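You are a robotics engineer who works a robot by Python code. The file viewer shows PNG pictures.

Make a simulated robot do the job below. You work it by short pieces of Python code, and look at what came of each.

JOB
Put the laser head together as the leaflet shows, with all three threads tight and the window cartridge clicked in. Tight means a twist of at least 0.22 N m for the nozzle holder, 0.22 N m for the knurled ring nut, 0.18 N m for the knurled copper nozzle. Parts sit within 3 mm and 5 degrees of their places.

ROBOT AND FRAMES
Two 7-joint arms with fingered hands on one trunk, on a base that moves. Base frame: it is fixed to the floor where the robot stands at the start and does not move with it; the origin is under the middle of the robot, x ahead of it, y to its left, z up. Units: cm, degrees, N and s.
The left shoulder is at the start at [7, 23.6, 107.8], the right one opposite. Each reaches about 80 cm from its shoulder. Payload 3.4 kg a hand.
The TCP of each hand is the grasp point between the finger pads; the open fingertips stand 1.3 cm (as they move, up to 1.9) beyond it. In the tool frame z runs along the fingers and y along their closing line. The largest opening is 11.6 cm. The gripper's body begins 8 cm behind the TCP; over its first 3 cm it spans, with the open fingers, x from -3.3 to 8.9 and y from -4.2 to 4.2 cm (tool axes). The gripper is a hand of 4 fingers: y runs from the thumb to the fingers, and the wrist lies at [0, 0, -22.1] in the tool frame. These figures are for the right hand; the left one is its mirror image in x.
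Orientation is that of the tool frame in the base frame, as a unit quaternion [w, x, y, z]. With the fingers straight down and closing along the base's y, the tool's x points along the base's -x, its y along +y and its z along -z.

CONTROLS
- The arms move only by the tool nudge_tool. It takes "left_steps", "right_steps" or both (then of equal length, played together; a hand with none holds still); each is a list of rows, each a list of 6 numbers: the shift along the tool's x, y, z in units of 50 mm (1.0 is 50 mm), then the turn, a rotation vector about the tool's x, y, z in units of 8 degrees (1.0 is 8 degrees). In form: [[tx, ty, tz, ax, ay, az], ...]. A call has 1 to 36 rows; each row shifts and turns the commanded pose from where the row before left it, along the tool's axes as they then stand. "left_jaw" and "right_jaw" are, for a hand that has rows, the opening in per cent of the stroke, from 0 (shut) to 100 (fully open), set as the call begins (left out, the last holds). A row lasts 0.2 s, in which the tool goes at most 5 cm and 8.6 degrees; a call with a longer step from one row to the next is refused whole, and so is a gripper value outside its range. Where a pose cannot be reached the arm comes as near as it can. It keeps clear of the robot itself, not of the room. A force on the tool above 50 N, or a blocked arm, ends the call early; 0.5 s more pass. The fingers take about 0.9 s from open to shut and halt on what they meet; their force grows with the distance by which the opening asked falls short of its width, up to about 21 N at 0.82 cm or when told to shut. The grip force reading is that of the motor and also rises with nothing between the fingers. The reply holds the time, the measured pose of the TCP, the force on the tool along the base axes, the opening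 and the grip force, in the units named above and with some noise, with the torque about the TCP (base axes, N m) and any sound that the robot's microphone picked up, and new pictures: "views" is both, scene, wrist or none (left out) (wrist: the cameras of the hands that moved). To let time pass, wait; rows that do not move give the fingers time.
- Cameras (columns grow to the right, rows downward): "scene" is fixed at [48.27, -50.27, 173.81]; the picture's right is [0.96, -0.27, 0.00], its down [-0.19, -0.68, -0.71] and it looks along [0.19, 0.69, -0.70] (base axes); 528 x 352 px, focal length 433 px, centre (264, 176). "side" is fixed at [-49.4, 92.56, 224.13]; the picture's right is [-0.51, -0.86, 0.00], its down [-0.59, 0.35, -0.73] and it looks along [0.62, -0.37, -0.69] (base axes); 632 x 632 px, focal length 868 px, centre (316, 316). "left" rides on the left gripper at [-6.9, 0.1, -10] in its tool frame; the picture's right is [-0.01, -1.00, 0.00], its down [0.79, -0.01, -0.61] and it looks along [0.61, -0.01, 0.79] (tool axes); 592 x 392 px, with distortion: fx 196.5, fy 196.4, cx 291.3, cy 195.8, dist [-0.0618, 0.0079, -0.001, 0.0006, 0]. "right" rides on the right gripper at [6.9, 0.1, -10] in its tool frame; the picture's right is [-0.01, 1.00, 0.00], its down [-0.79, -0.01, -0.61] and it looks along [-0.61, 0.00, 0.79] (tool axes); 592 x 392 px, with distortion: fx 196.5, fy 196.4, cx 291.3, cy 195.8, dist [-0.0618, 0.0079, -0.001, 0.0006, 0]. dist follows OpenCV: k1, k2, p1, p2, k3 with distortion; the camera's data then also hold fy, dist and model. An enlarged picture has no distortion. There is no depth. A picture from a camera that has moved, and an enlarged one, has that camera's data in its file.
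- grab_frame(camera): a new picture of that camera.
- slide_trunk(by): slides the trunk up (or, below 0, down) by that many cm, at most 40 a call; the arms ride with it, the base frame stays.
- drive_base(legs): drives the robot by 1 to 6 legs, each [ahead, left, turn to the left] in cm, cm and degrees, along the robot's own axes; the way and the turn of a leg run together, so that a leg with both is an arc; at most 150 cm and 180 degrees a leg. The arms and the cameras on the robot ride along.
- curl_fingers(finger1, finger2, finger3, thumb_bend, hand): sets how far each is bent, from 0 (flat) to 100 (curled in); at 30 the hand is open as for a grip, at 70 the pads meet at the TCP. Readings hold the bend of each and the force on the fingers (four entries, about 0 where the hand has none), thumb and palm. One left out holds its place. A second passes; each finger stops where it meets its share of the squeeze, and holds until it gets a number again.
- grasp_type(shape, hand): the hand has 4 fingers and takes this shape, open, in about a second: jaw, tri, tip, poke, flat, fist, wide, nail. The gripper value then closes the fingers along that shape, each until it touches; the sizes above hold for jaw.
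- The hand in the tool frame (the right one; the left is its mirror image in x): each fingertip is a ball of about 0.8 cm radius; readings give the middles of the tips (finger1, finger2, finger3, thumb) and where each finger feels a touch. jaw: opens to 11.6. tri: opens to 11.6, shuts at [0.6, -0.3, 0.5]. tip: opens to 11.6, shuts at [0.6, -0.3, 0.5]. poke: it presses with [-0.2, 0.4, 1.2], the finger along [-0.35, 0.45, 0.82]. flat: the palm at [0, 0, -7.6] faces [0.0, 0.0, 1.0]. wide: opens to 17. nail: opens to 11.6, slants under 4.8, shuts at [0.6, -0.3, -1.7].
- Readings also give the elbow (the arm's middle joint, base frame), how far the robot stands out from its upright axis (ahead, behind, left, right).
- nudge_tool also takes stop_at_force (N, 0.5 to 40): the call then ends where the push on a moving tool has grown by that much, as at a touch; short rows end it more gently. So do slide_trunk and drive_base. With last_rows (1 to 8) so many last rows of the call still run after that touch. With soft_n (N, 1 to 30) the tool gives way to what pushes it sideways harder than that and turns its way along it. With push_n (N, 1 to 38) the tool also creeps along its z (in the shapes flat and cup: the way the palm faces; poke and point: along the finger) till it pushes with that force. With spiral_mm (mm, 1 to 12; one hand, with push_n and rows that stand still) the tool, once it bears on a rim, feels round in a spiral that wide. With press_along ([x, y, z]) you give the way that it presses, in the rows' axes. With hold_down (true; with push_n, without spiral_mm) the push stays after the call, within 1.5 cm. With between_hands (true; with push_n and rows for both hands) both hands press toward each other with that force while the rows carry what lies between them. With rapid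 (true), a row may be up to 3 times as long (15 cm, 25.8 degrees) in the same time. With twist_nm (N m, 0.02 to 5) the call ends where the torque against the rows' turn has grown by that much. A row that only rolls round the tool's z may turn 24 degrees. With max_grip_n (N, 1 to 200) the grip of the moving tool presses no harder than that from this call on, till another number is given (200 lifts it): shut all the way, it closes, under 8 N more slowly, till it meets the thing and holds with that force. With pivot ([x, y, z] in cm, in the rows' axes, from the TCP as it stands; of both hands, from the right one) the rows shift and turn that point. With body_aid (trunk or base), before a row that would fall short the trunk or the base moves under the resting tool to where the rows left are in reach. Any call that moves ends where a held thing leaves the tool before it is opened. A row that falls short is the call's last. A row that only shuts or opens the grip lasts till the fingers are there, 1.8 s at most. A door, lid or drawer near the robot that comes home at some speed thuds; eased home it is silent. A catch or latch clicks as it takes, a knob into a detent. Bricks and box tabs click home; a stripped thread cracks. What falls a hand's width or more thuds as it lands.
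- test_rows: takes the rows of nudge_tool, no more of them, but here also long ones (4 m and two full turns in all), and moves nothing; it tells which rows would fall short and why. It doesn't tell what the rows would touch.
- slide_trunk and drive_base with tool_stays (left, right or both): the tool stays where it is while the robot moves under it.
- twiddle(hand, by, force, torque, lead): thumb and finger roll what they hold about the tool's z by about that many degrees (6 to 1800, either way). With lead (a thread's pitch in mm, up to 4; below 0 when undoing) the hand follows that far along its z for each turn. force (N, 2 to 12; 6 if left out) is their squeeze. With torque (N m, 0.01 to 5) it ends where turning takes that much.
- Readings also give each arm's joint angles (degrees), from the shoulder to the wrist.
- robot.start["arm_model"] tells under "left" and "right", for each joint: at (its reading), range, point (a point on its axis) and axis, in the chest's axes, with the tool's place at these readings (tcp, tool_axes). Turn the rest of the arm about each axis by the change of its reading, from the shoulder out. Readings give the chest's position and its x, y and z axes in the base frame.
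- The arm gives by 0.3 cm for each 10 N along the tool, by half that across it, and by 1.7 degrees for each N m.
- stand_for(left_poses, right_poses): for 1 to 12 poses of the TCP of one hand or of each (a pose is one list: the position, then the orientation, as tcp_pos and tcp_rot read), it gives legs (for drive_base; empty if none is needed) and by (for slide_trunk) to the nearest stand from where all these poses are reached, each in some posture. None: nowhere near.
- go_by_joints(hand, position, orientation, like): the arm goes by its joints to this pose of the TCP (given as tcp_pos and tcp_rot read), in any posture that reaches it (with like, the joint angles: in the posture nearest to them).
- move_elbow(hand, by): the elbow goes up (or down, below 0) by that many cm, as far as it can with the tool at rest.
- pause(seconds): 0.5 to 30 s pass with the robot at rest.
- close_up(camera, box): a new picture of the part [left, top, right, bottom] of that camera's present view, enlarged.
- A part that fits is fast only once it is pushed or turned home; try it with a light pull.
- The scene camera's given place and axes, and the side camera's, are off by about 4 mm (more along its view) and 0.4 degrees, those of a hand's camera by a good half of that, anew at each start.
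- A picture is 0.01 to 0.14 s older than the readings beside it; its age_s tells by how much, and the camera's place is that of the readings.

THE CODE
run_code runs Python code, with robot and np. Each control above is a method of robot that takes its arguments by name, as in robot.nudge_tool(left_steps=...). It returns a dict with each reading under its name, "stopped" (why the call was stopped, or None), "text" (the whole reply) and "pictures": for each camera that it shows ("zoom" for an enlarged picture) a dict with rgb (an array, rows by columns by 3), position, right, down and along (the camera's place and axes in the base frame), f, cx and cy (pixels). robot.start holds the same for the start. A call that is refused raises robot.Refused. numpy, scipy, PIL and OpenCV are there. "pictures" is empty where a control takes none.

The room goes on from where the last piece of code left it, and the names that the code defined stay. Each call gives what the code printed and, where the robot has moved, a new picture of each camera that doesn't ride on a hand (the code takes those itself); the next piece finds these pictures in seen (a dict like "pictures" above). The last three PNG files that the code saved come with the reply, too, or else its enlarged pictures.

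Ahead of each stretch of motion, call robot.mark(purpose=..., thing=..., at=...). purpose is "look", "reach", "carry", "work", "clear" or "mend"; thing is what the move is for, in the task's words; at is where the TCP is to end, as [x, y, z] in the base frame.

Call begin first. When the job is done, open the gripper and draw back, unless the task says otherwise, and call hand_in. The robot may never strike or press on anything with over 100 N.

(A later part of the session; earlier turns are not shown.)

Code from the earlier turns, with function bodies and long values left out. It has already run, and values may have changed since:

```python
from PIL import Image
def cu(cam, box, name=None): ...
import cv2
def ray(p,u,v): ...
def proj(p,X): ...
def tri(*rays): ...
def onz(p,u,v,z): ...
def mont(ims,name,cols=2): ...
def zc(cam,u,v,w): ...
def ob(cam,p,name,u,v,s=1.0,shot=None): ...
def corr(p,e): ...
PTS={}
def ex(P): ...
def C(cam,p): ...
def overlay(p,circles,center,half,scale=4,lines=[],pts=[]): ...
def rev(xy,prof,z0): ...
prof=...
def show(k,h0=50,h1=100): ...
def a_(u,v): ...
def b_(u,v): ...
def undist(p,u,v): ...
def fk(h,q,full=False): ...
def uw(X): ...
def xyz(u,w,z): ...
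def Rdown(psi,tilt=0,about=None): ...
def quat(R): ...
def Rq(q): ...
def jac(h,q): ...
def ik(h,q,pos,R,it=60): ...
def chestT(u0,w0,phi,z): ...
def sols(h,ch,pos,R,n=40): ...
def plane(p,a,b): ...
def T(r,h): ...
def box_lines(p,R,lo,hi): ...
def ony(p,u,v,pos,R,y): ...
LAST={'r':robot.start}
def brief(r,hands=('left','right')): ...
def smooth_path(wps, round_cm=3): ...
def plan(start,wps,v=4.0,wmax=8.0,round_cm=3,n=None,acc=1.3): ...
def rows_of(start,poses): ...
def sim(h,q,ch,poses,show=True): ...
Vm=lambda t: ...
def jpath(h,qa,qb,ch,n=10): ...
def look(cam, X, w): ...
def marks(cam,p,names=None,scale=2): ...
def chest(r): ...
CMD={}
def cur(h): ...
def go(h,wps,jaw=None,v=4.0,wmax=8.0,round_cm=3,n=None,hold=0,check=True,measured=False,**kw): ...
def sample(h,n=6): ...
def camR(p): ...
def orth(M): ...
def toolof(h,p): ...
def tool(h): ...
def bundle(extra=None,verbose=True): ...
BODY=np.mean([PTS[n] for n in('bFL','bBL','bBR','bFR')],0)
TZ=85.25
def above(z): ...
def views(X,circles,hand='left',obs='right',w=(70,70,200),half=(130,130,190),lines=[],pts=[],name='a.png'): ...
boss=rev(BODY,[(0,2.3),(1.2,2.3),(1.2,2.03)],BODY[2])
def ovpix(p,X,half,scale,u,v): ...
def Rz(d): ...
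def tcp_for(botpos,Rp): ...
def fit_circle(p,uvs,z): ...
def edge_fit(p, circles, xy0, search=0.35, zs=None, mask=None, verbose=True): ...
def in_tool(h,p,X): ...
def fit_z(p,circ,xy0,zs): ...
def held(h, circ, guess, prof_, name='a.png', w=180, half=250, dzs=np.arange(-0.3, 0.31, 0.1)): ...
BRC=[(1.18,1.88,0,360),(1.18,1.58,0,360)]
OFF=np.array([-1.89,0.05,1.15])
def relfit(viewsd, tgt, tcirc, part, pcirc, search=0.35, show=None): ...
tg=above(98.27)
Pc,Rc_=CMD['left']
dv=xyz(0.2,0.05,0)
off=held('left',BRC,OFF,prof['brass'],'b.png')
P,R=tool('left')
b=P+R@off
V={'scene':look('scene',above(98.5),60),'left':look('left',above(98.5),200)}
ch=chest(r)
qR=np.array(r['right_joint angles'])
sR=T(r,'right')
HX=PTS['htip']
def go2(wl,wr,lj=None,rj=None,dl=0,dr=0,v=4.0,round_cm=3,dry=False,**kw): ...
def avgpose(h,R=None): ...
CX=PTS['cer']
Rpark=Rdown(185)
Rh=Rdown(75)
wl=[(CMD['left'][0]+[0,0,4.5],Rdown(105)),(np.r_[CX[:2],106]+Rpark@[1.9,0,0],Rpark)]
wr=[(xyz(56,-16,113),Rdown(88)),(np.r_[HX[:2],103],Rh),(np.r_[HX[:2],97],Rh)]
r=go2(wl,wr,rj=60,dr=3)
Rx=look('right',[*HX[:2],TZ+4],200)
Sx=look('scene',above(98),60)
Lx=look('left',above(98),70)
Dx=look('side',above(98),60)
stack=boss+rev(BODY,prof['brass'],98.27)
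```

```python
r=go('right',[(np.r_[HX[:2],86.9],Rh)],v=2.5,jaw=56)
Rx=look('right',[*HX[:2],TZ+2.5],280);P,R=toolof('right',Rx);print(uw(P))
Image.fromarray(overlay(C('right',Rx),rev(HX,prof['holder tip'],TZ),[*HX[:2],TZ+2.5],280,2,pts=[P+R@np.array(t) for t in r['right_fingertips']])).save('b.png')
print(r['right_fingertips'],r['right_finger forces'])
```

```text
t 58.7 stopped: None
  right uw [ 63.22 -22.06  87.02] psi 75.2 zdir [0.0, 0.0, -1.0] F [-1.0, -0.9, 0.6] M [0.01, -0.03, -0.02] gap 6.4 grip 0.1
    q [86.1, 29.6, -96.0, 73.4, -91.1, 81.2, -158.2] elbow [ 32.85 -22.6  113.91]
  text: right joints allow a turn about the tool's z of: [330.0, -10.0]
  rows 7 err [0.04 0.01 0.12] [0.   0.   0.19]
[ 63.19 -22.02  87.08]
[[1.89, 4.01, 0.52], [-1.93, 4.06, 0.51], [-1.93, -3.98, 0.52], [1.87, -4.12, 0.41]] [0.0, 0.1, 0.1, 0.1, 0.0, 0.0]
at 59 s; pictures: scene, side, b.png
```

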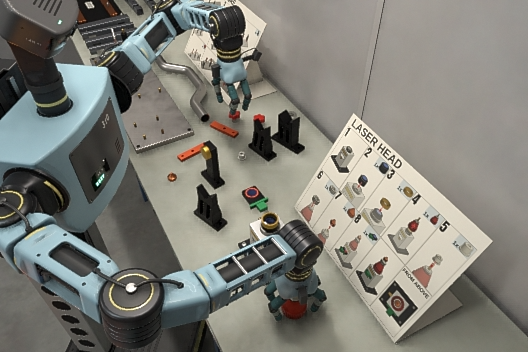

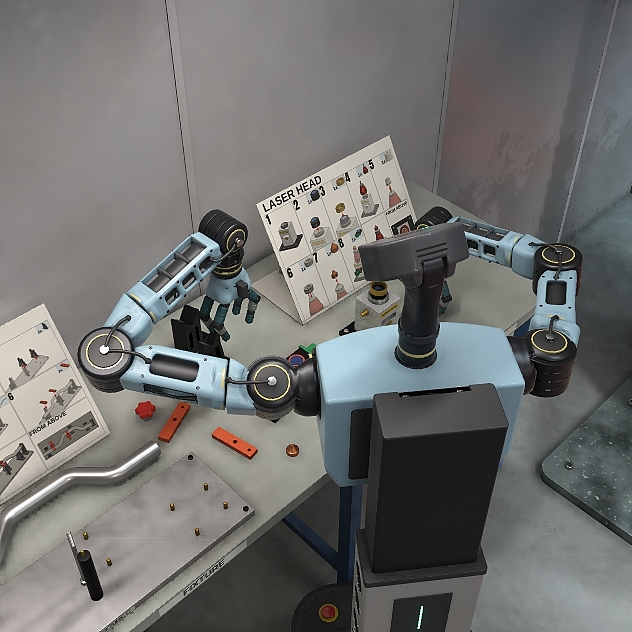

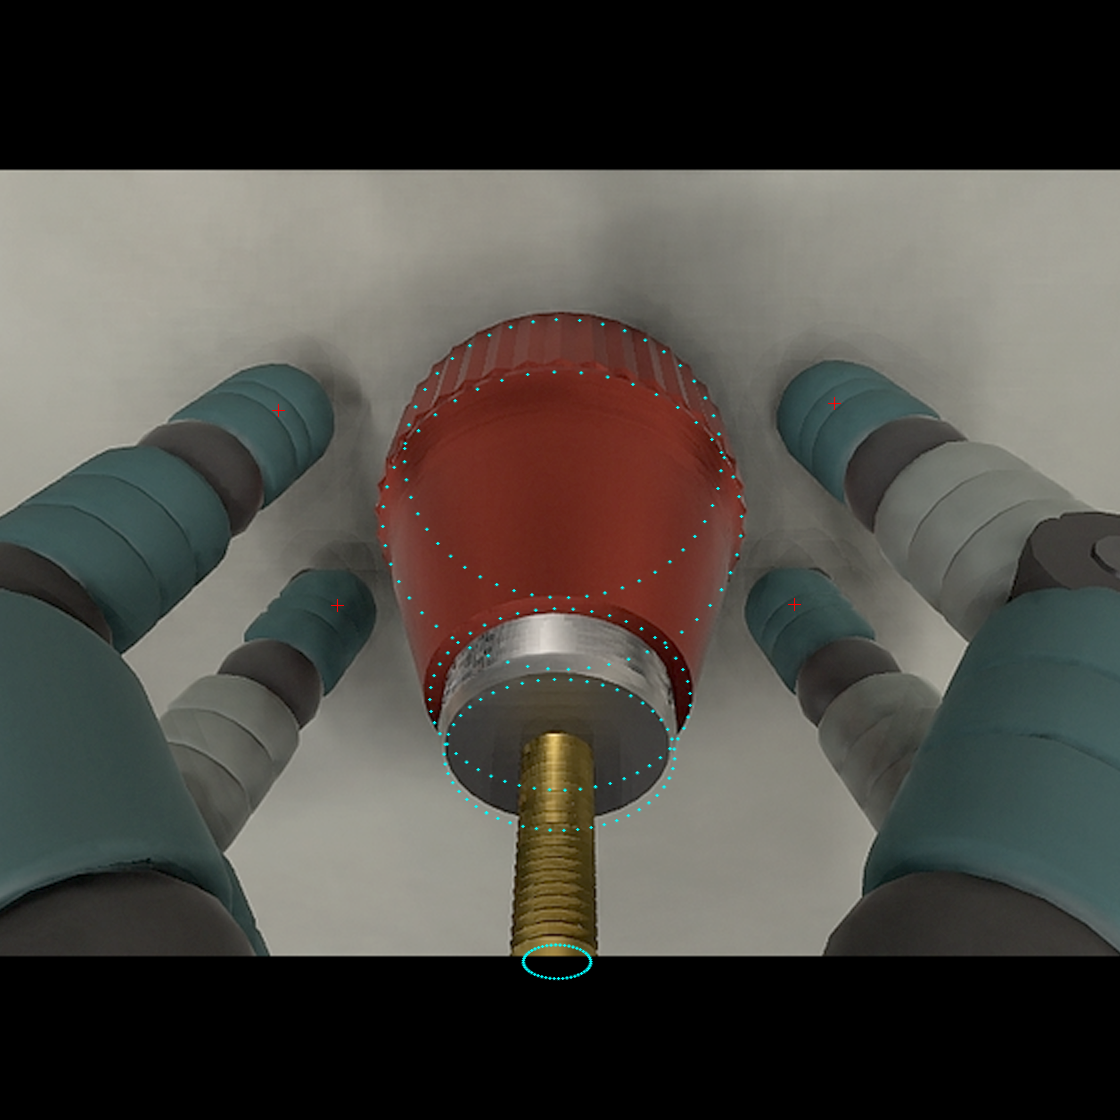

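```python
Pc,Rc_=CMD['right']
r=go('right',[(Pc+Rc_@[0.06,0.03,0.2],Rc_)],jaw=0,max_grip_n=12,hold=7,check=False);print(r['right_fingertips'],r['right_finger forces'])
HC=[(0,2.78,-50,50),(2.0,2.78,-60,60),(5.4,1.58,-90,90),(6.25,1.28,-150,150)]
prof['holder']=[(0,2.78),(2.0,2.78),(5.4,1.58),(6.25,1.28),(8.55,0.33)]
OFFh=held('right',HC,[0,0,1.6],prof['holder'],'a.png',w=300,half=280)
if min(r['right_finger forces'][:3])>3:
    Pc,Rc_=CMD['right']
    r=go('right',[(Pc+[0,0,1.2],Rc_)],v=0.6,check=False);print(r['right_fingertips'],r['right_finger forces'])
    OFFh=held('right',HC,[0,0,1.6],prof['holder'],'b.png',w=300,half=280)
```

```text
t 60.3 stopped: None
  right uw [ 63.19 -21.95  86.68] psi 75.2 zdir [0.0, 0.0, -1.0] F [0.0, 0.1, 0.3] M [0.0, 0.03, 0.04] gap 4.11 grip 11.9
    q [85.9, 29.4, -96.1, 73.3, -91.3, 81.0, -158.1] elbow [ 32.78 -22.66 113.9 ]
  text: right joints allow a turn about the tool's z of: [330.0, -10.0]
  rows 8 err [-0.04  0.07 -0.02] [0.   0.   0.19]
[[1.91, 2.76, 0.4], [-1.95, 2.62, 0.42], [-1.88, -2.7, 0.39], [2.0, -2.73, 0.41]] [10.6, 9.4, 10.0, 0.0, 9.5, 0.0]
score 10.2 bottom in tool [-0.09 -0.04  1.6 ] world [ 63.03 -22.1   85.29]
t 61.6 stopped: None
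  right uw [ 63.26 -22.03  88.  ] psi 75.2 zdir [0.0, 0.0, -1.0] F [0.0, -0.3, -0.7] M [-0.02, 0.0, 0.01] gap 4.11 grip 12.2
    q [86.9, 29.7, -95.5, 73.9, -90.7, 82.2, -157.9] elbow [ 32.52 -23.08 114.33]
  text: right joints allow a turn about the tool's z of: [330.0, -10.0]
  rows 5 err [ 0.03 -0.01  0.1 ] [0.   0.   0.19]
[[1.91, 2.76, 0.4], [-1.95, 2.62, 0.42], [-1.88, -2.7, 0.39], [2.0, -2.73, 0.41]] [10.6, 9.5, 10.2, 0.0, 9.3, 0.0]
score 9.6 bottom in tool [-0.1  -0.03  1.6 ] world [ 63.16 -22.11  86.43]
at 62 s; pictures: scene, side, a.png, b.png
```

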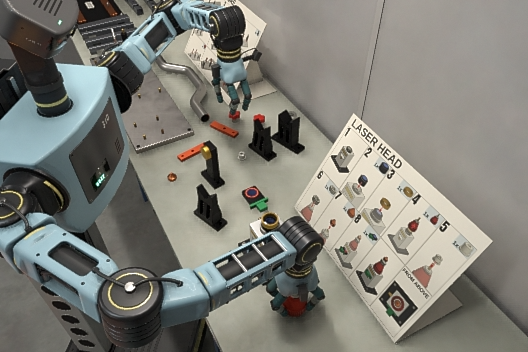

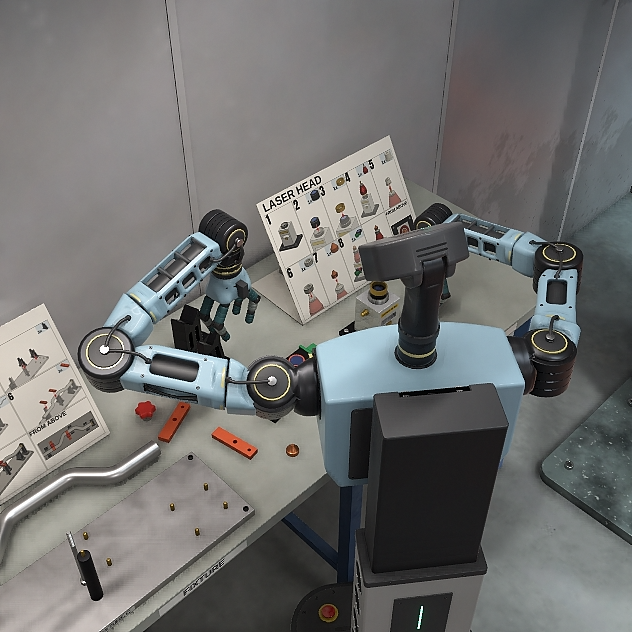

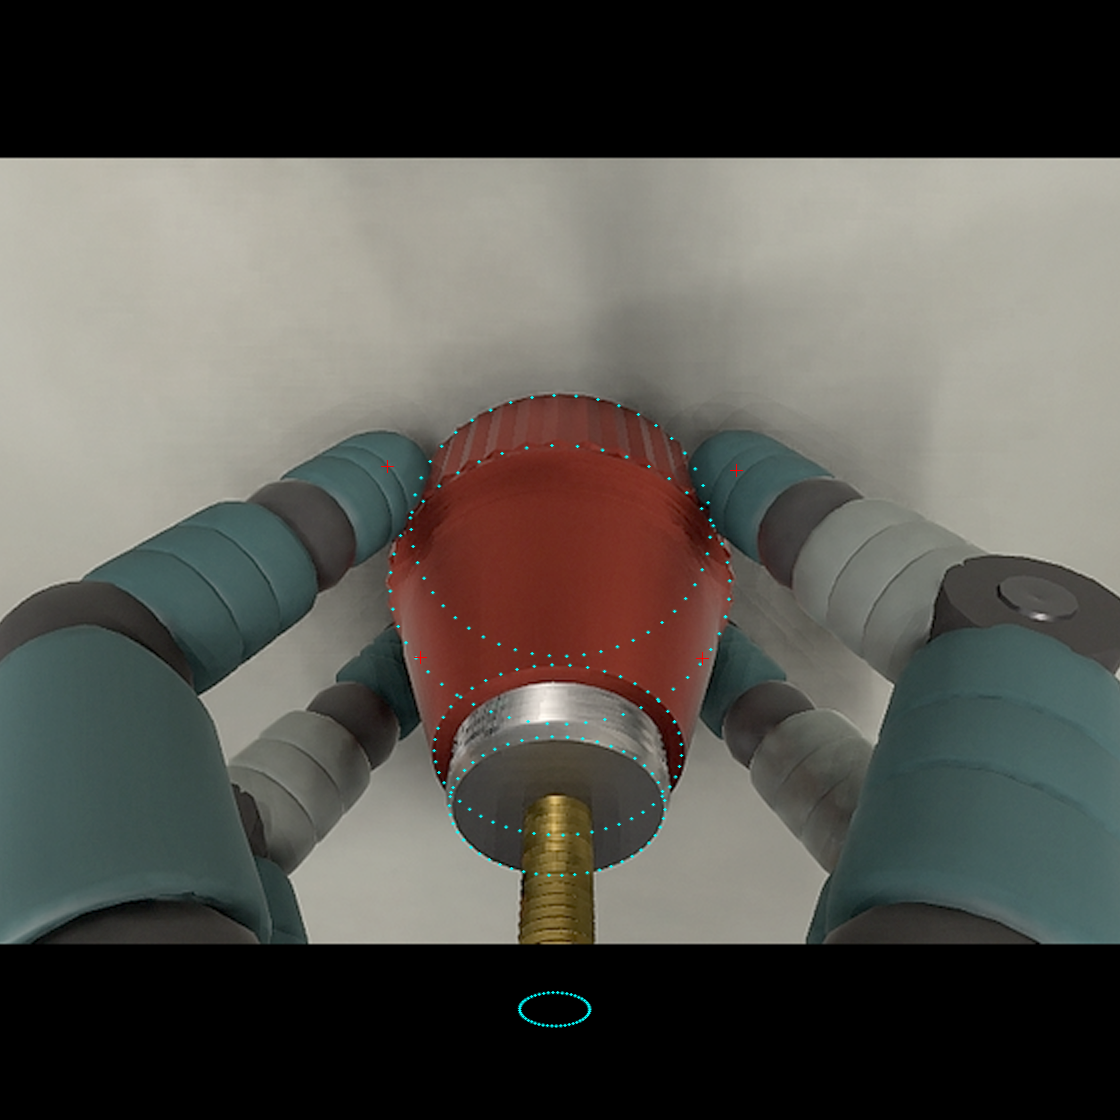

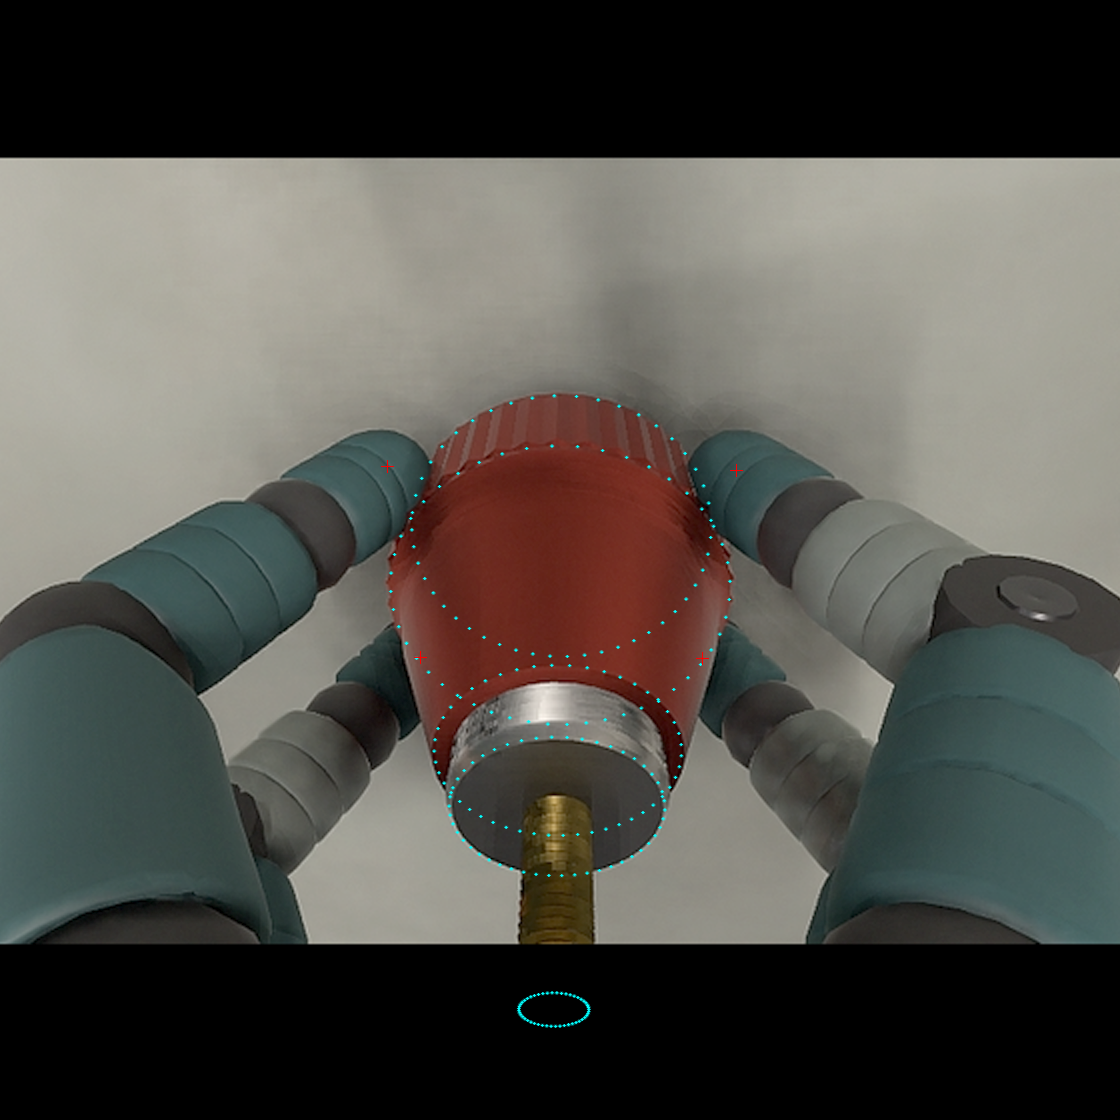

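```python
robot.mark(purpose='carry',thing='nozzle holder',at=above(98.7).tolist())
Pc,Rc_=CMD['right'];Rp=Rdown(97)
r=go('right',[(np.r_[Pc[:2],103.5],Rdown(80)),(above(103.5),Rp),(above(101.6),Rp)],round_cm=2,v=3.5)
P,R=tool('right');b=P+R@[-0.05,0,1.6];print(uw(b))
def views3(X,circles,spec,name='a.png',**kw):
    out={};ims=[]
    for cam,w,h in spec:
        out[cam]=look(cam,X,w);ims.append(overlay(C(cam,out[cam]),circles,X,h,300/h,**kw))
    mont(ims,name,2);return out
V=views3(above(99),stack+rev(b,prof['holder'][:2],b[2]),[('scene',70,160),('left',110,200),('side',60,230),('right',220,190)])
```

```text
t 64.2 stopped: None
  right uw [ 65.09  -7.67 101.64] psi 97.1 zdir [0.0, 0.0, -1.0] F [-0.5, 0.1, -1.3] M [-0.02, 0.01, -0.01] gap 4.11 grip 12.2
    q [99.7, 18.0, -88.6, 83.3, -81.5, 95.4, -158.5] elbow [ 37.07 -19.19 120.67]
  text: right joints allow a turn about the tool's z of: [350.0, -10.0]
  rows 11 err [-0.1  -0.06  0.04] [0.   0.   0.11]
[ 65.04  -7.64 100.1 ]
at 64 s; pictures: scene, side, a.png
```

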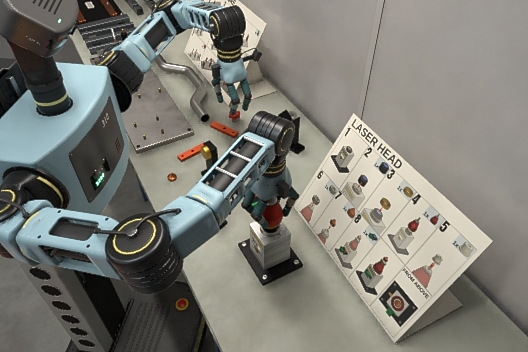

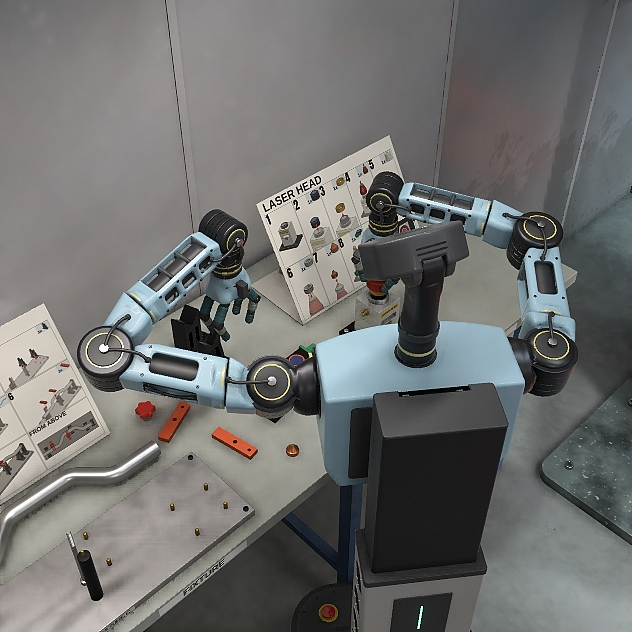

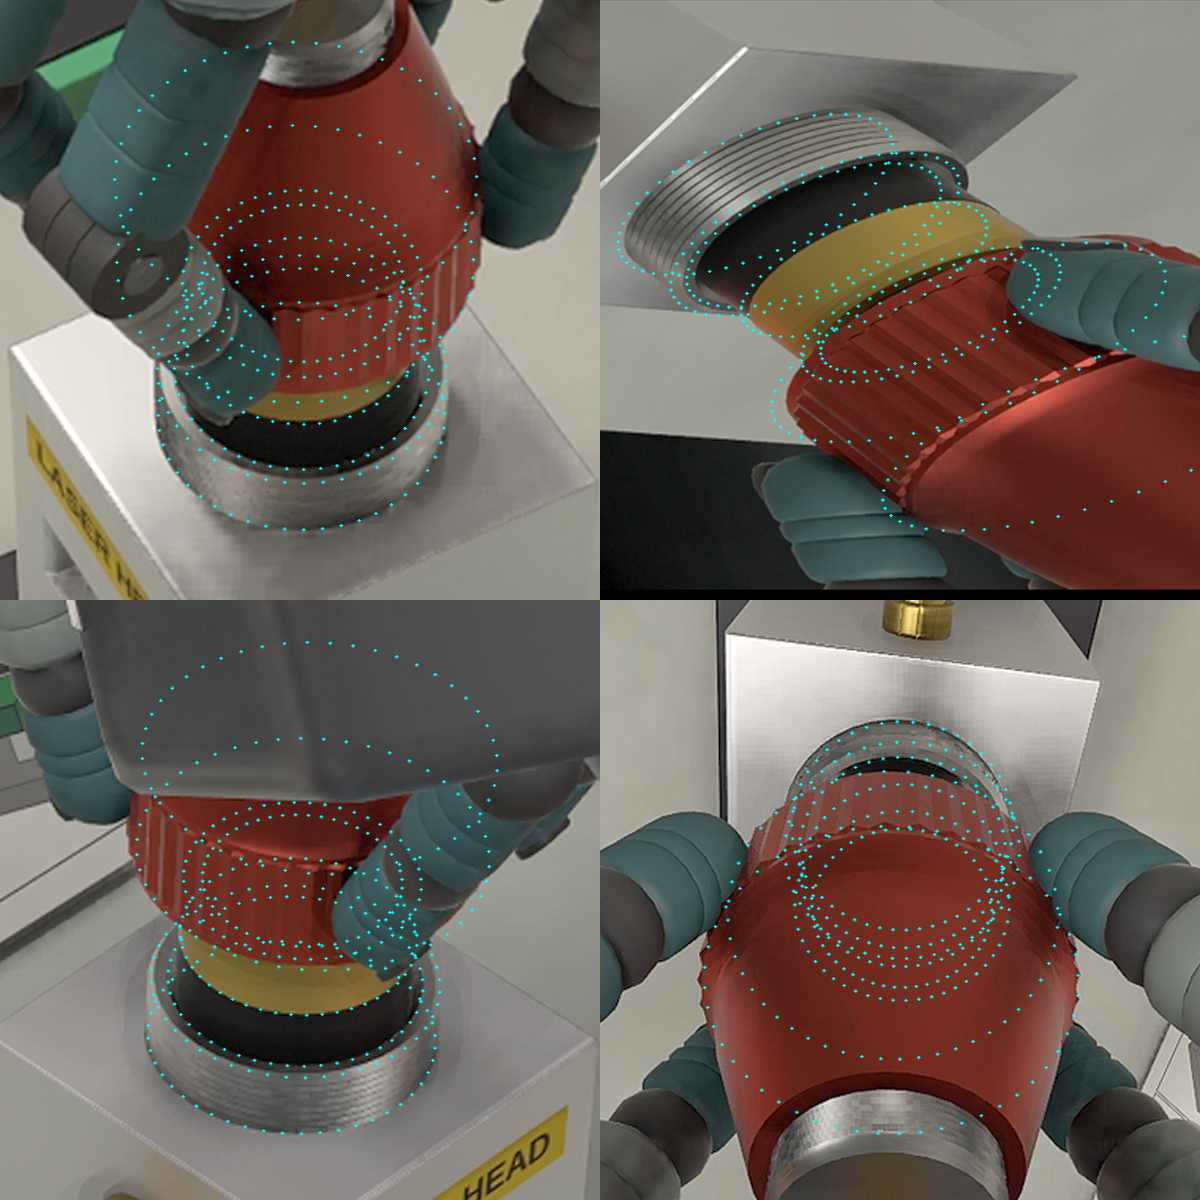

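```python
tg=above(96.12)
d=relfit({k:V[k] for k in('scene','side','right')},tg,{'scene':[(0,2.3,-85,85),(1.2,2.03,-70,70)],'side':[(0,2.3,-85,85),(1.2,2.03,-70,70)],'right':[(0,2.3,-60,60),(1.2,2.03,-25,25)]},b,{'scene':[(0,2.78,-10,90),(2,2.78,-5,100)],'side':[(0,2.78,-90,20),(2,2.78,-90,10)],'right':[(0,2.78,-45,45),(2,2.78,-100,100),(5.4,1.58,-70,70)]},search=0.25,show=200)
```

```text
scene target [65.17 -7.58] part [65.18 -7.54] rel [0.01 0.05 3.98]
side target [65.22 -7.58] part [65.18 -7.63] rel [-0.04 -0.05  3.98]
right target [65.05 -7.58] part [65.03 -7.68] rel [-0.02 -0.1   3.98]
part - target [-0.04 -0.02  4.04] [0.02 0.04 0.03]
at 64 s; pictures: none, as the robot has not moved
```

```python
Pc,Rc_=CMD['right'];Pc0=Pc+xyz(0.04,0.03,0)
r=go('right',[(Pc0-[0,0,0.3],Rc_),(Pc0-[0,0,3.9],Rc_)],v=0.45,round_cm=0,stop_at_force=4)
P,R=tool('right');b=P+R@[-0.05,0,1.6];print(uw(b),r['right_fingertips'],r['right_finger forces'])
V=views3(above(98),boss+rev(b,prof['holder'][:2],b[2]),[('scene',70,160),('left',110,200),('side',60,230),('right',220,190)])
```

```text
t 66.9 stopped: stopped in row 11 (right hand): the force on the tool changed by as much as was asked; the commanded pose now lies on the row's line, as far along as the tool got
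  right uw [65.23 -7.38 98.33] psi 97.0 zdir [0.0, 0.003, -1.0] F [1.8, -0.5, -1.2] M [0.02, 0.0, -0.05] gap 4.02 grip 12.3
    q [96.6, 18.7, -90.4, 84.8, -84.1, 92.0, -158.0] elbow [ 36.96 -19.58 119.04]
  text: right joints allow a turn about the tool's z of: [330.0, -10.0] | stopped in row 11 (right hand): the force on the tool changed by as much as was asked; the commanded pose now lies on the row's line, as far along as the tool got
[65.22 -7.54 96.63] [[1.91, 2.76, 0.4], [-1.95, 2.62, 0.42], [-1.88, -2.7, 0.39], [2.0, -2.73, 0.41]] [12.3, 10.9, 11.2, 0.0, 10.5, 0.0]
at 67 s; pictures: scene, side, a.png
```

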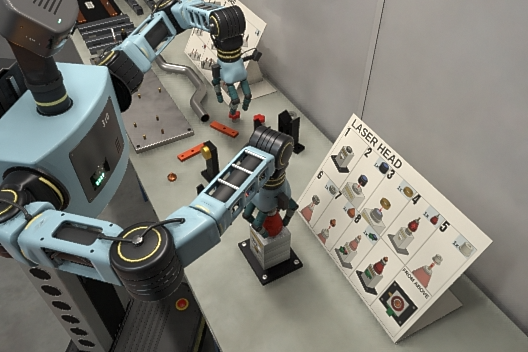

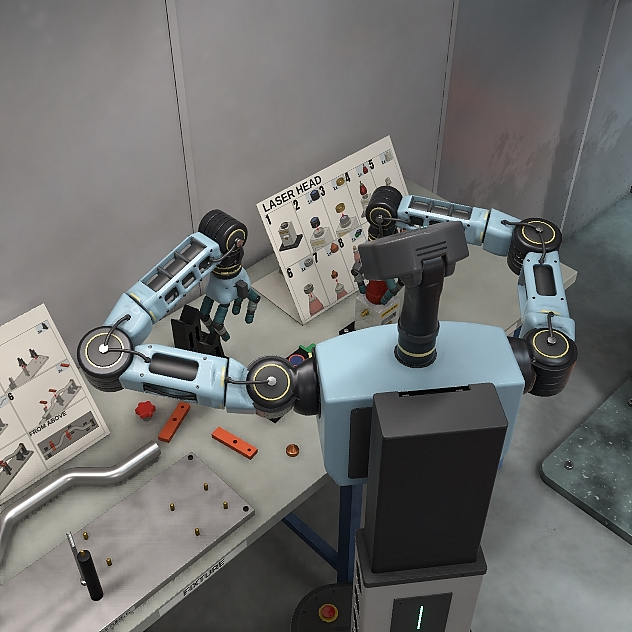

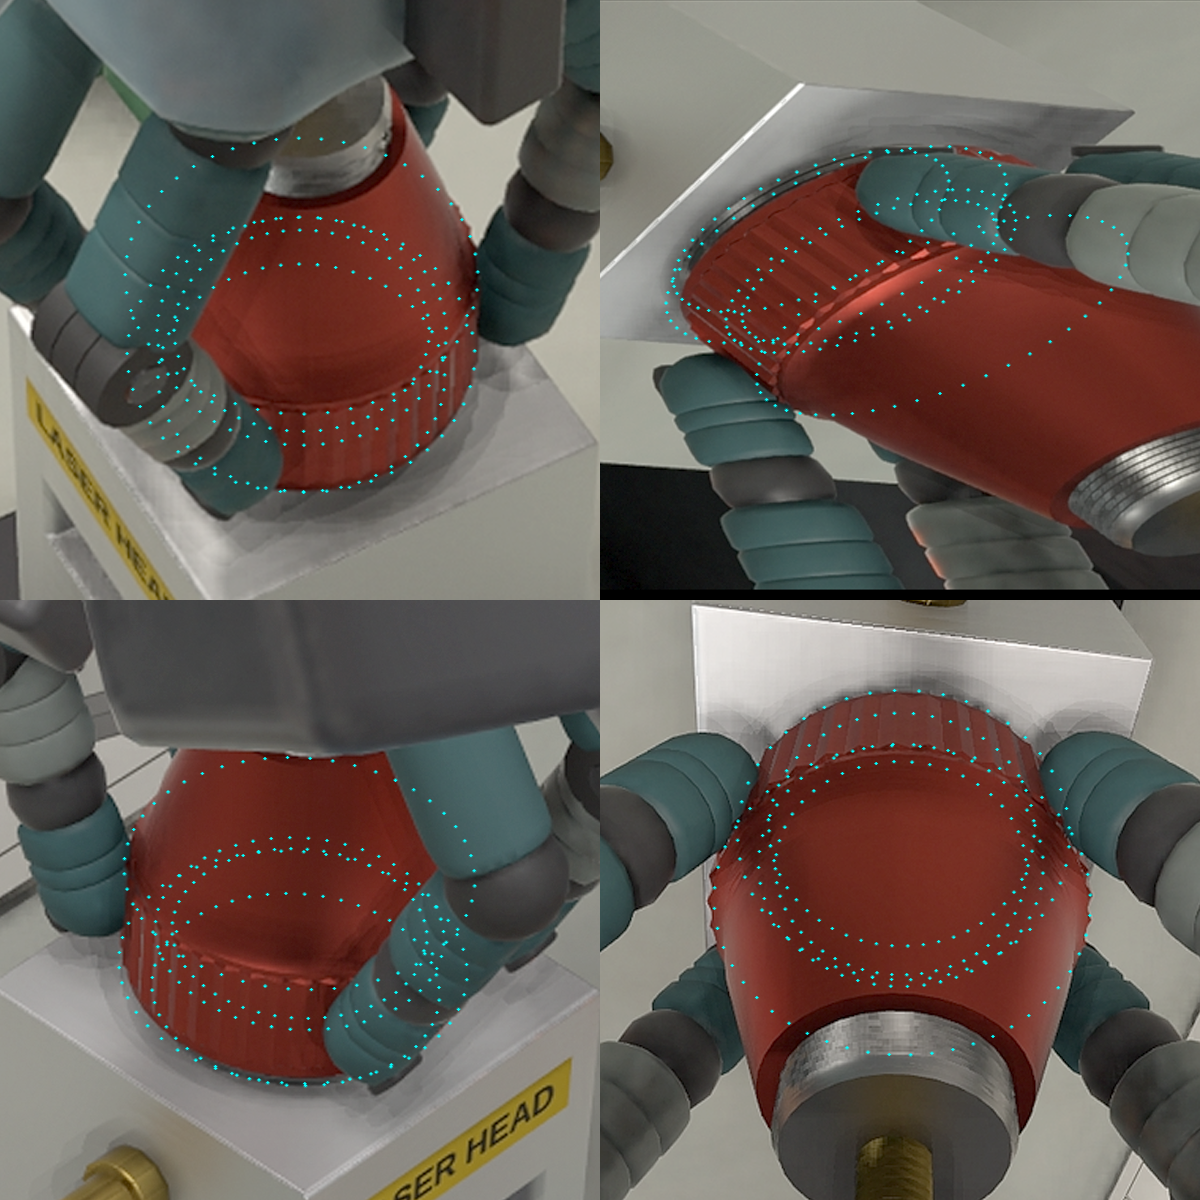

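```python
robot.mark(purpose='work',thing='nozzle holder',at=above(97.8).tolist())
def roll(deg,step,dz=0):
    n=int(np.ceil(abs(deg)/step));return [[0,0,dz/5/n,0,0,deg/n/8]]*n
z0=(tool('right')[0][2],LAST['r']['right_tcp_pos'][2])
r=robot.nudge_tool(right_steps=roll(315,15),push_n=4,twist_nm=0.25,max_grip_n=9);brief(r,('right',));CMD.pop('right',None)
P,R=tool('right');print(z0,uw(P),r['right_fingertips'],r['right_finger forces'])
b=P+R@[-0.05,0,1.6]
V=views3(above(98),boss[:1]+rev(b,prof['holder'][:2],b[2]),[('scene',70,160),('left',110,200),('side',60,230),('right',220,190)])
```

```text
t 71.7 stopped: None
  right uw [65.44 -7.5  98.12] psi 142.2 zdir [-0.001, -0.002, -1.0] F [2.5, -0.2, 2.2] M [0.03, -0.04, 0.05] gap 4.11 grip 8.8
    q [103.0, 17.9, -99.0, 84.6, -77.3, 86.4, 156.1] elbow [ 36.86 -19.35 121.75]
  text: right joints allow a turn about the tool's z of: [20.0, -320.0]
(np.float64(98.2302111384283), 98.33) [65.11 -7.52 98.18] [[1.91, 2.76, 0.4], [-1.95, 2.62, 0.42], [-1.88, -2.7, 0.39], [1.81, -2.81, 0.36]] [9.1, 8.9, 9.9, 0.0, 7.9, 0.0]
at 72 s; pictures: scene, side, a.png
```

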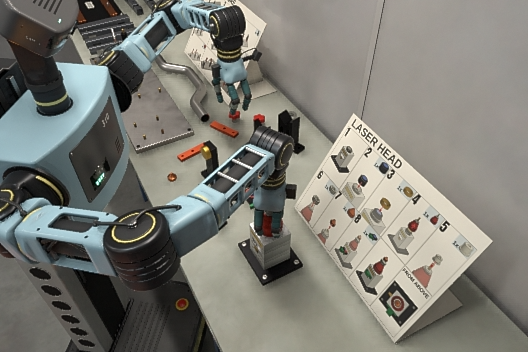

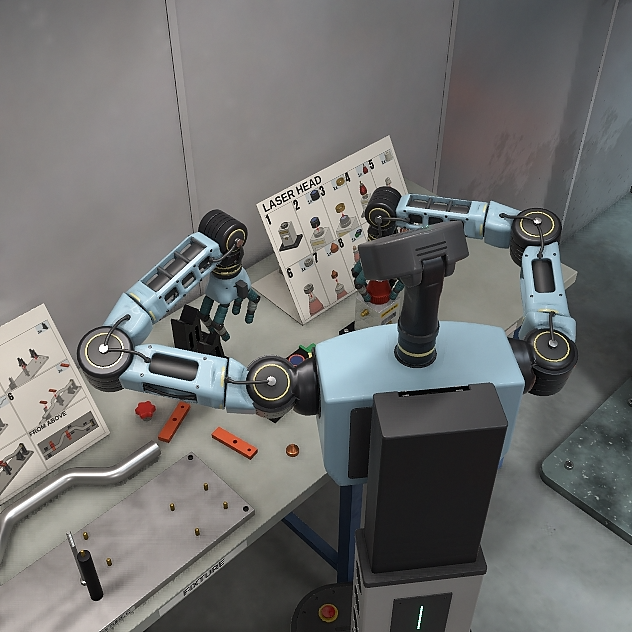

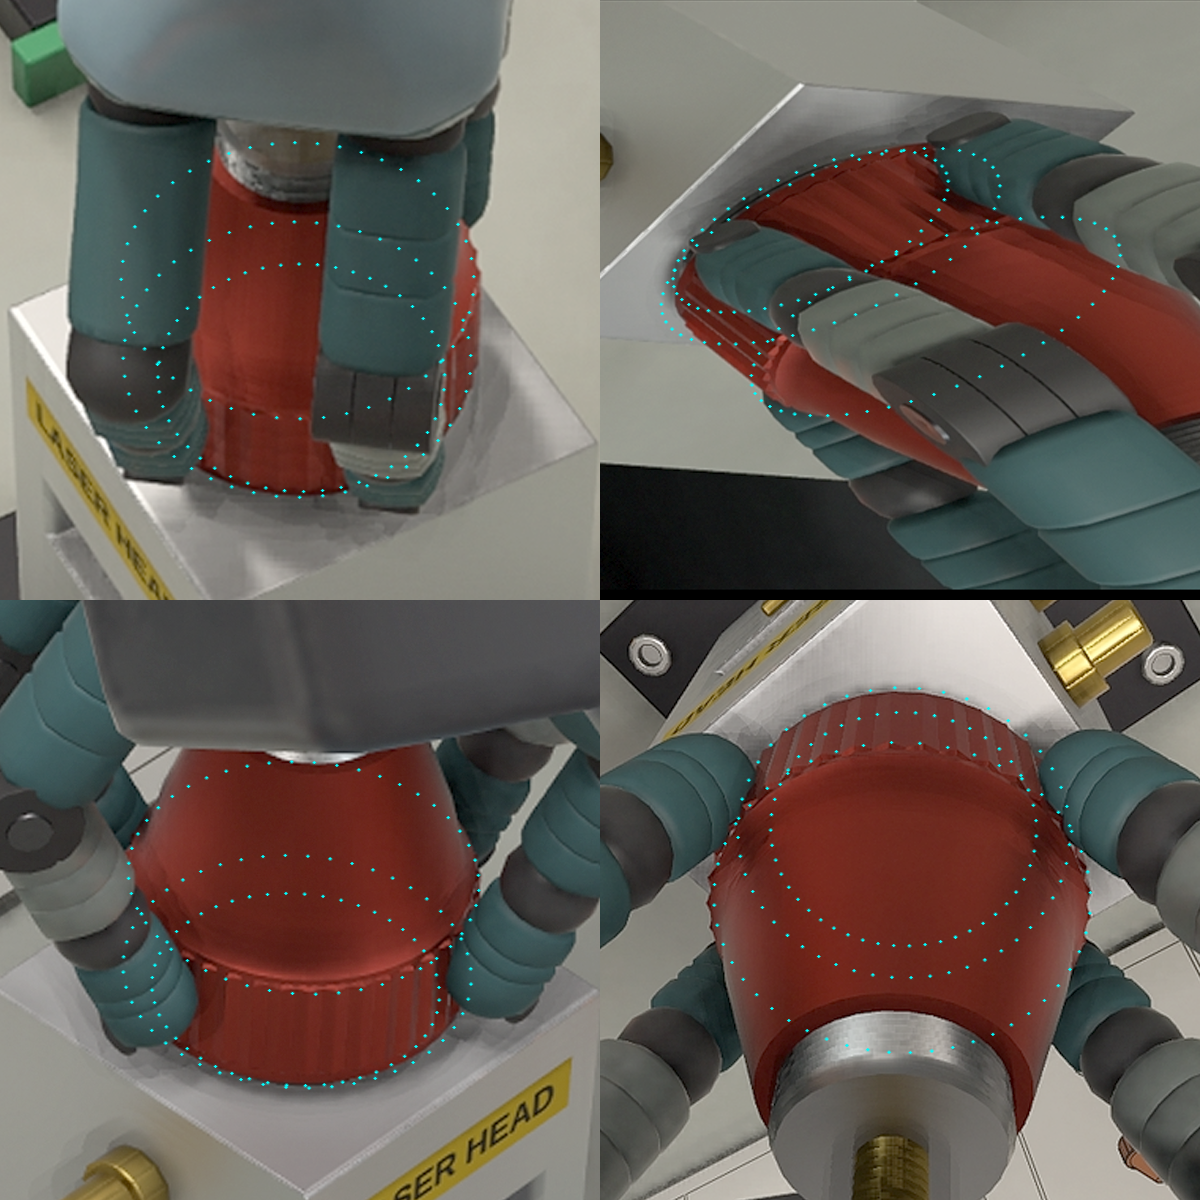

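```python
def stroke(h,deg=315,jaw=52,grip=9,twist=0.25,step=15,lead=0.15,up=0.0,back=None):
    back=deg if back is None else back
    a={h+'_steps':[[0]*6]+roll(-back,23,-up),h+'_jaw':jaw}
    r=robot.nudge_tool(**a);brief(r,(h,))
    if r['stopped']: return r
    a={h+'_steps':[[0]*6]*3+roll(deg,step,lead*deg/360),h+'_jaw':0}
    r=robot.nudge_tool(**a,twist_nm=twist,max_grip_n=grip);brief(r,(h,));CMD.pop(h,None)
    print(uw(tool(h)[0]),r[h+'_fingertips'],r[h+'_finger forces'])
    return r
try:
    r=stroke('right',up=0.1)
except robot.Refused as e: print('refused',e)
P,R=tool('right');b=P+R@[-0.05,0,1.6]
V2=views3(above(98),boss[:1]+rev(b,prof['holder'][:2],b[2]),[('scene',70,160),('left',110,200),('side',60,230),('right',220,190)])
```

```text
t 76.1 stopped: None
  right uw [65.42 -7.52 98.07] psi 97.3 zdir [0.001, -0.001, -1.0] F [0.1, 0.1, 0.0] M [0.03, 0.0, 0.02] gap 5.95 grip 0.0
    q [94.4, 18.5, -87.7, 84.7, -86.4, 94.0, -157.9] elbow [ 37.02 -19.7  117.94]
  text: right joints allow a turn about the tool's z of: [330.0, -10.0]
t 82.2 stopped: None
  right uw [65.28 -7.47 97.99] psi 142.2 zdir [-0.005, -0.002, -1.0] F [0.8, 0.6, 0.1] M [0.05, -0.07, 0.07] gap 4.05 grip 9.0
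    q [102.7, 18.0, -98.5, 84.6, -77.7, 86.9, 156.1] elbow [ 37.16 -19.08 121.3 ]
  text: right joints allow a turn about the tool's z of: [20.0, -320.0]
[65.03 -7.56 97.81] [[1.87, 2.81, 0.41], [-1.92, 2.8, 0.46], [-1.89, -2.71, 0.37], [1.97, -2.73, 0.45]] [8.8, 7.8, 9.4, 0.0, 7.4, 0.0]
at 82 s; pictures: scene, side, a.png
```

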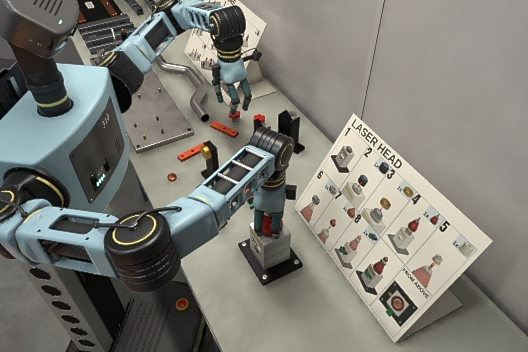

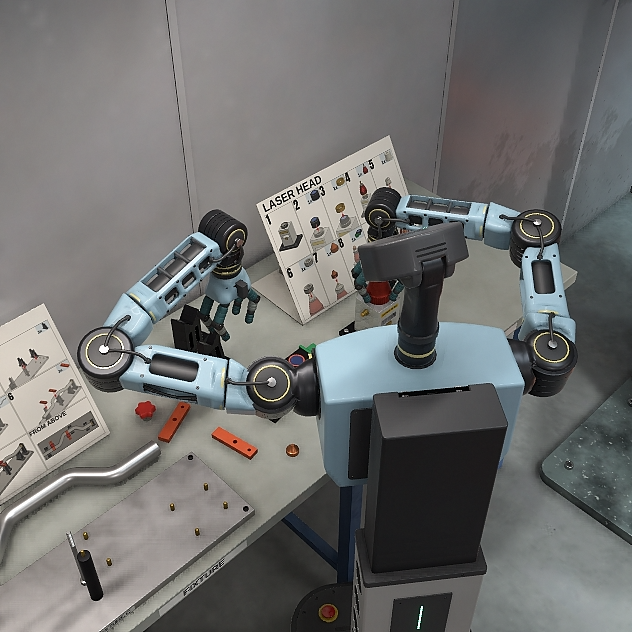

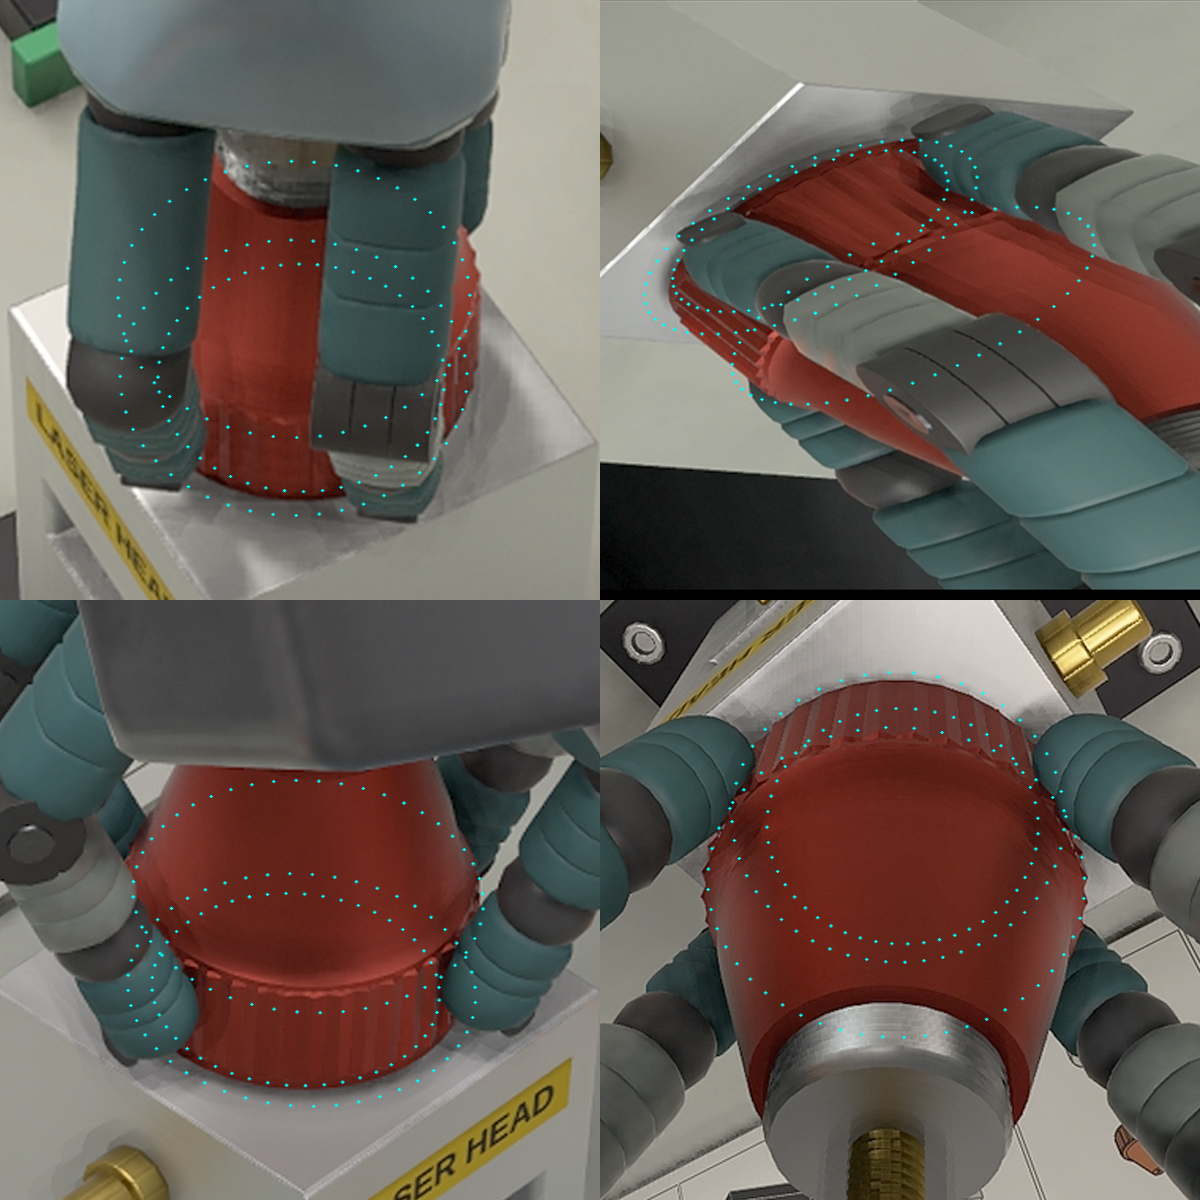

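```python
def holder_z():
    p=look('side',above(97),60);q=C('side',p);out=[]
    g=cv2.GaussianBlur(p['rgb'].astype(np.float32),(0,0),1.0);red=g[...,0]-g[...,1]
    az=np.arctan2(q['position'][1]-BODY[1],q['position'][0]-BODY[0])
    zs=np.arange(95.6,97.4,0.01);t=az+np.radians(np.arange(-12,13,2.))
    v=[np.mean([red[int(round(b_)),int(round(a_))] for a_,b_ in proj(q,np.stack([BODY[0]+2.76*np.cos(t),BODY[1]+2.76*np.sin(t),z+0*t],1))]) for z in zs]
    v=np.array(v);return zs[np.argmax(v>(v[:10].mean()+v[-30:].mean())/2)]
print('holder bottom',holder_z())
r=stroke('right',up=0.15,lead=0.12)
print('holder bottom',holder_z())
```

```text
holder bottom 96.48000000000044
t 86.6 stopped: None
  right uw [65.21 -7.58 98.03] psi 97.3 zdir [0.003, -0.003, -1.0] F [-0.3, 0.3, -0.6] M [0.03, -0.01, 0.02] gap 6.0 grip 0.0
    q [95.6, 18.6, -89.0, 84.7, -85.3, 93.2, -158.0] elbow [ 37.14 -19.76 118.35]
  text: right joints allow a turn about the tool's z of: [330.0, -10.0]
t 92.6 stopped: None
  right uw [65.29 -7.34 97.88] psi 142.1 zdir [-0.003, -0.001, -1.0] F [1.1, -0.1, 0.3] M [0.01, -0.03, 0.06] gap 4.07 grip 8.9
    q [102.8, 18.0, -98.6, 84.6, -77.6, 86.8, 156.2] elbow [ 37.03 -19.24 121.25]
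  text: right joints allow a turn about the tool's z of: [20.0, -320.0]
[65.07 -7.6  97.82] [[1.9, 2.79, 0.41], [-1.86, 2.63, 0.48], [-1.86, -2.67, 0.35], [1.94, -2.76, 0.37]] [8.0, 7.3, 8.5, 0.0, 5.9, 0.0]
holder bottom 96.36000000000038
at 93 s; pictures: scene, side, 276_zoom.png, 280_zoom.png
```

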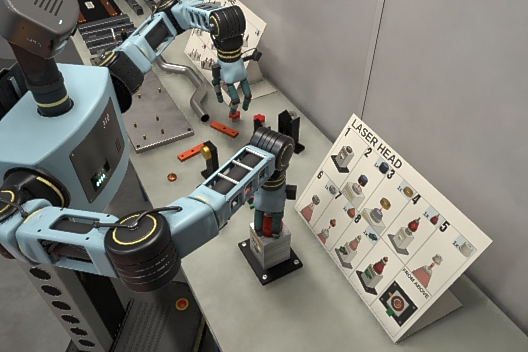

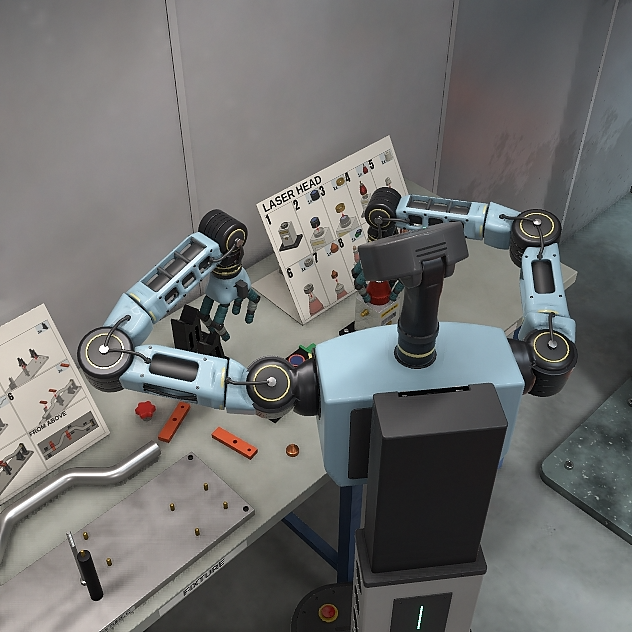

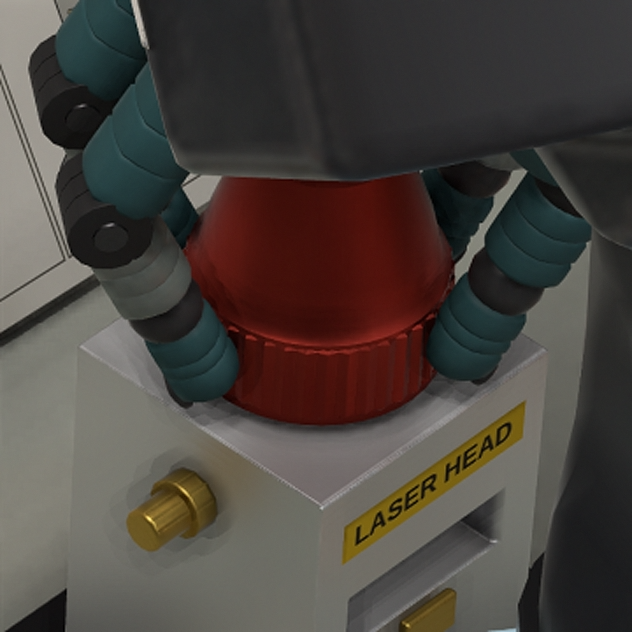

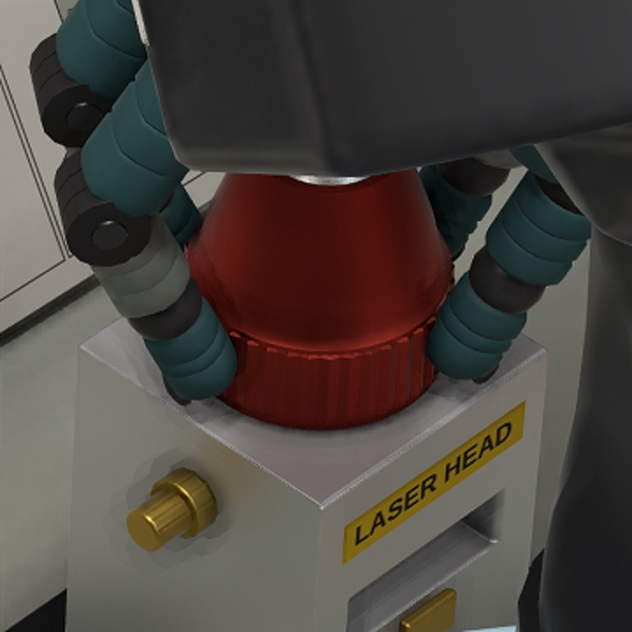

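```python
r=stroke('right',up=0.05,lead=0.14,step=12,twist=0.22)
print('holder bottom',holder_z())
```

```text
t 97.0 stopped: None
  right uw [65.18 -7.51 98.14] psi 97.2 zdir [0.001, -0.001, -1.0] F [0.0, 0.6, 0.4] M [-0.02, 0.01, 0.01] gap 5.96 grip 0.1
    q [95.2, 18.5, -88.1, 84.5, -85.6, 93.8, -158.0] elbow [ 37.07 -19.91 117.89]
  text: right joints allow a turn about the tool's z of: [330.0, -10.0]
t 101.4 stopped: stopped in row 17 (right hand): the torque grew by the amount asked; the commanded pose is now the measured one
  right uw [65.18 -7.53 98.12] psi -38.5 zdir [-0.005, -0.002, -1.0] F [-1.2, 0.4, 0.7] M [0.02, -0.03, -0.37] gap 4.0 grip 9.1
    q [96.9, 18.3, -90.7, 84.2, -83.6, 92.3, -22.6] elbow [ 37.1  -19.59 118.76]
  text: right joints allow a turn about the tool's z of: [200.0, -140.0] | stopped in row 17 (right hand): the torque grew by the amount asked; the commanded pose is now the measured one
[65.26 -7.45 97.99] [[1.97, 2.67, 0.38], [-1.93, 2.67, 0.38], [-1.95, -2.83, 0.51], [1.95, -2.62, 0.42]] [8.2, 10.5, 8.6, 0.1, 9.2, 0.1]
holder bottom 96.32000000000036
at 101 s; pictures: scene, side, 285_zoom.png
```

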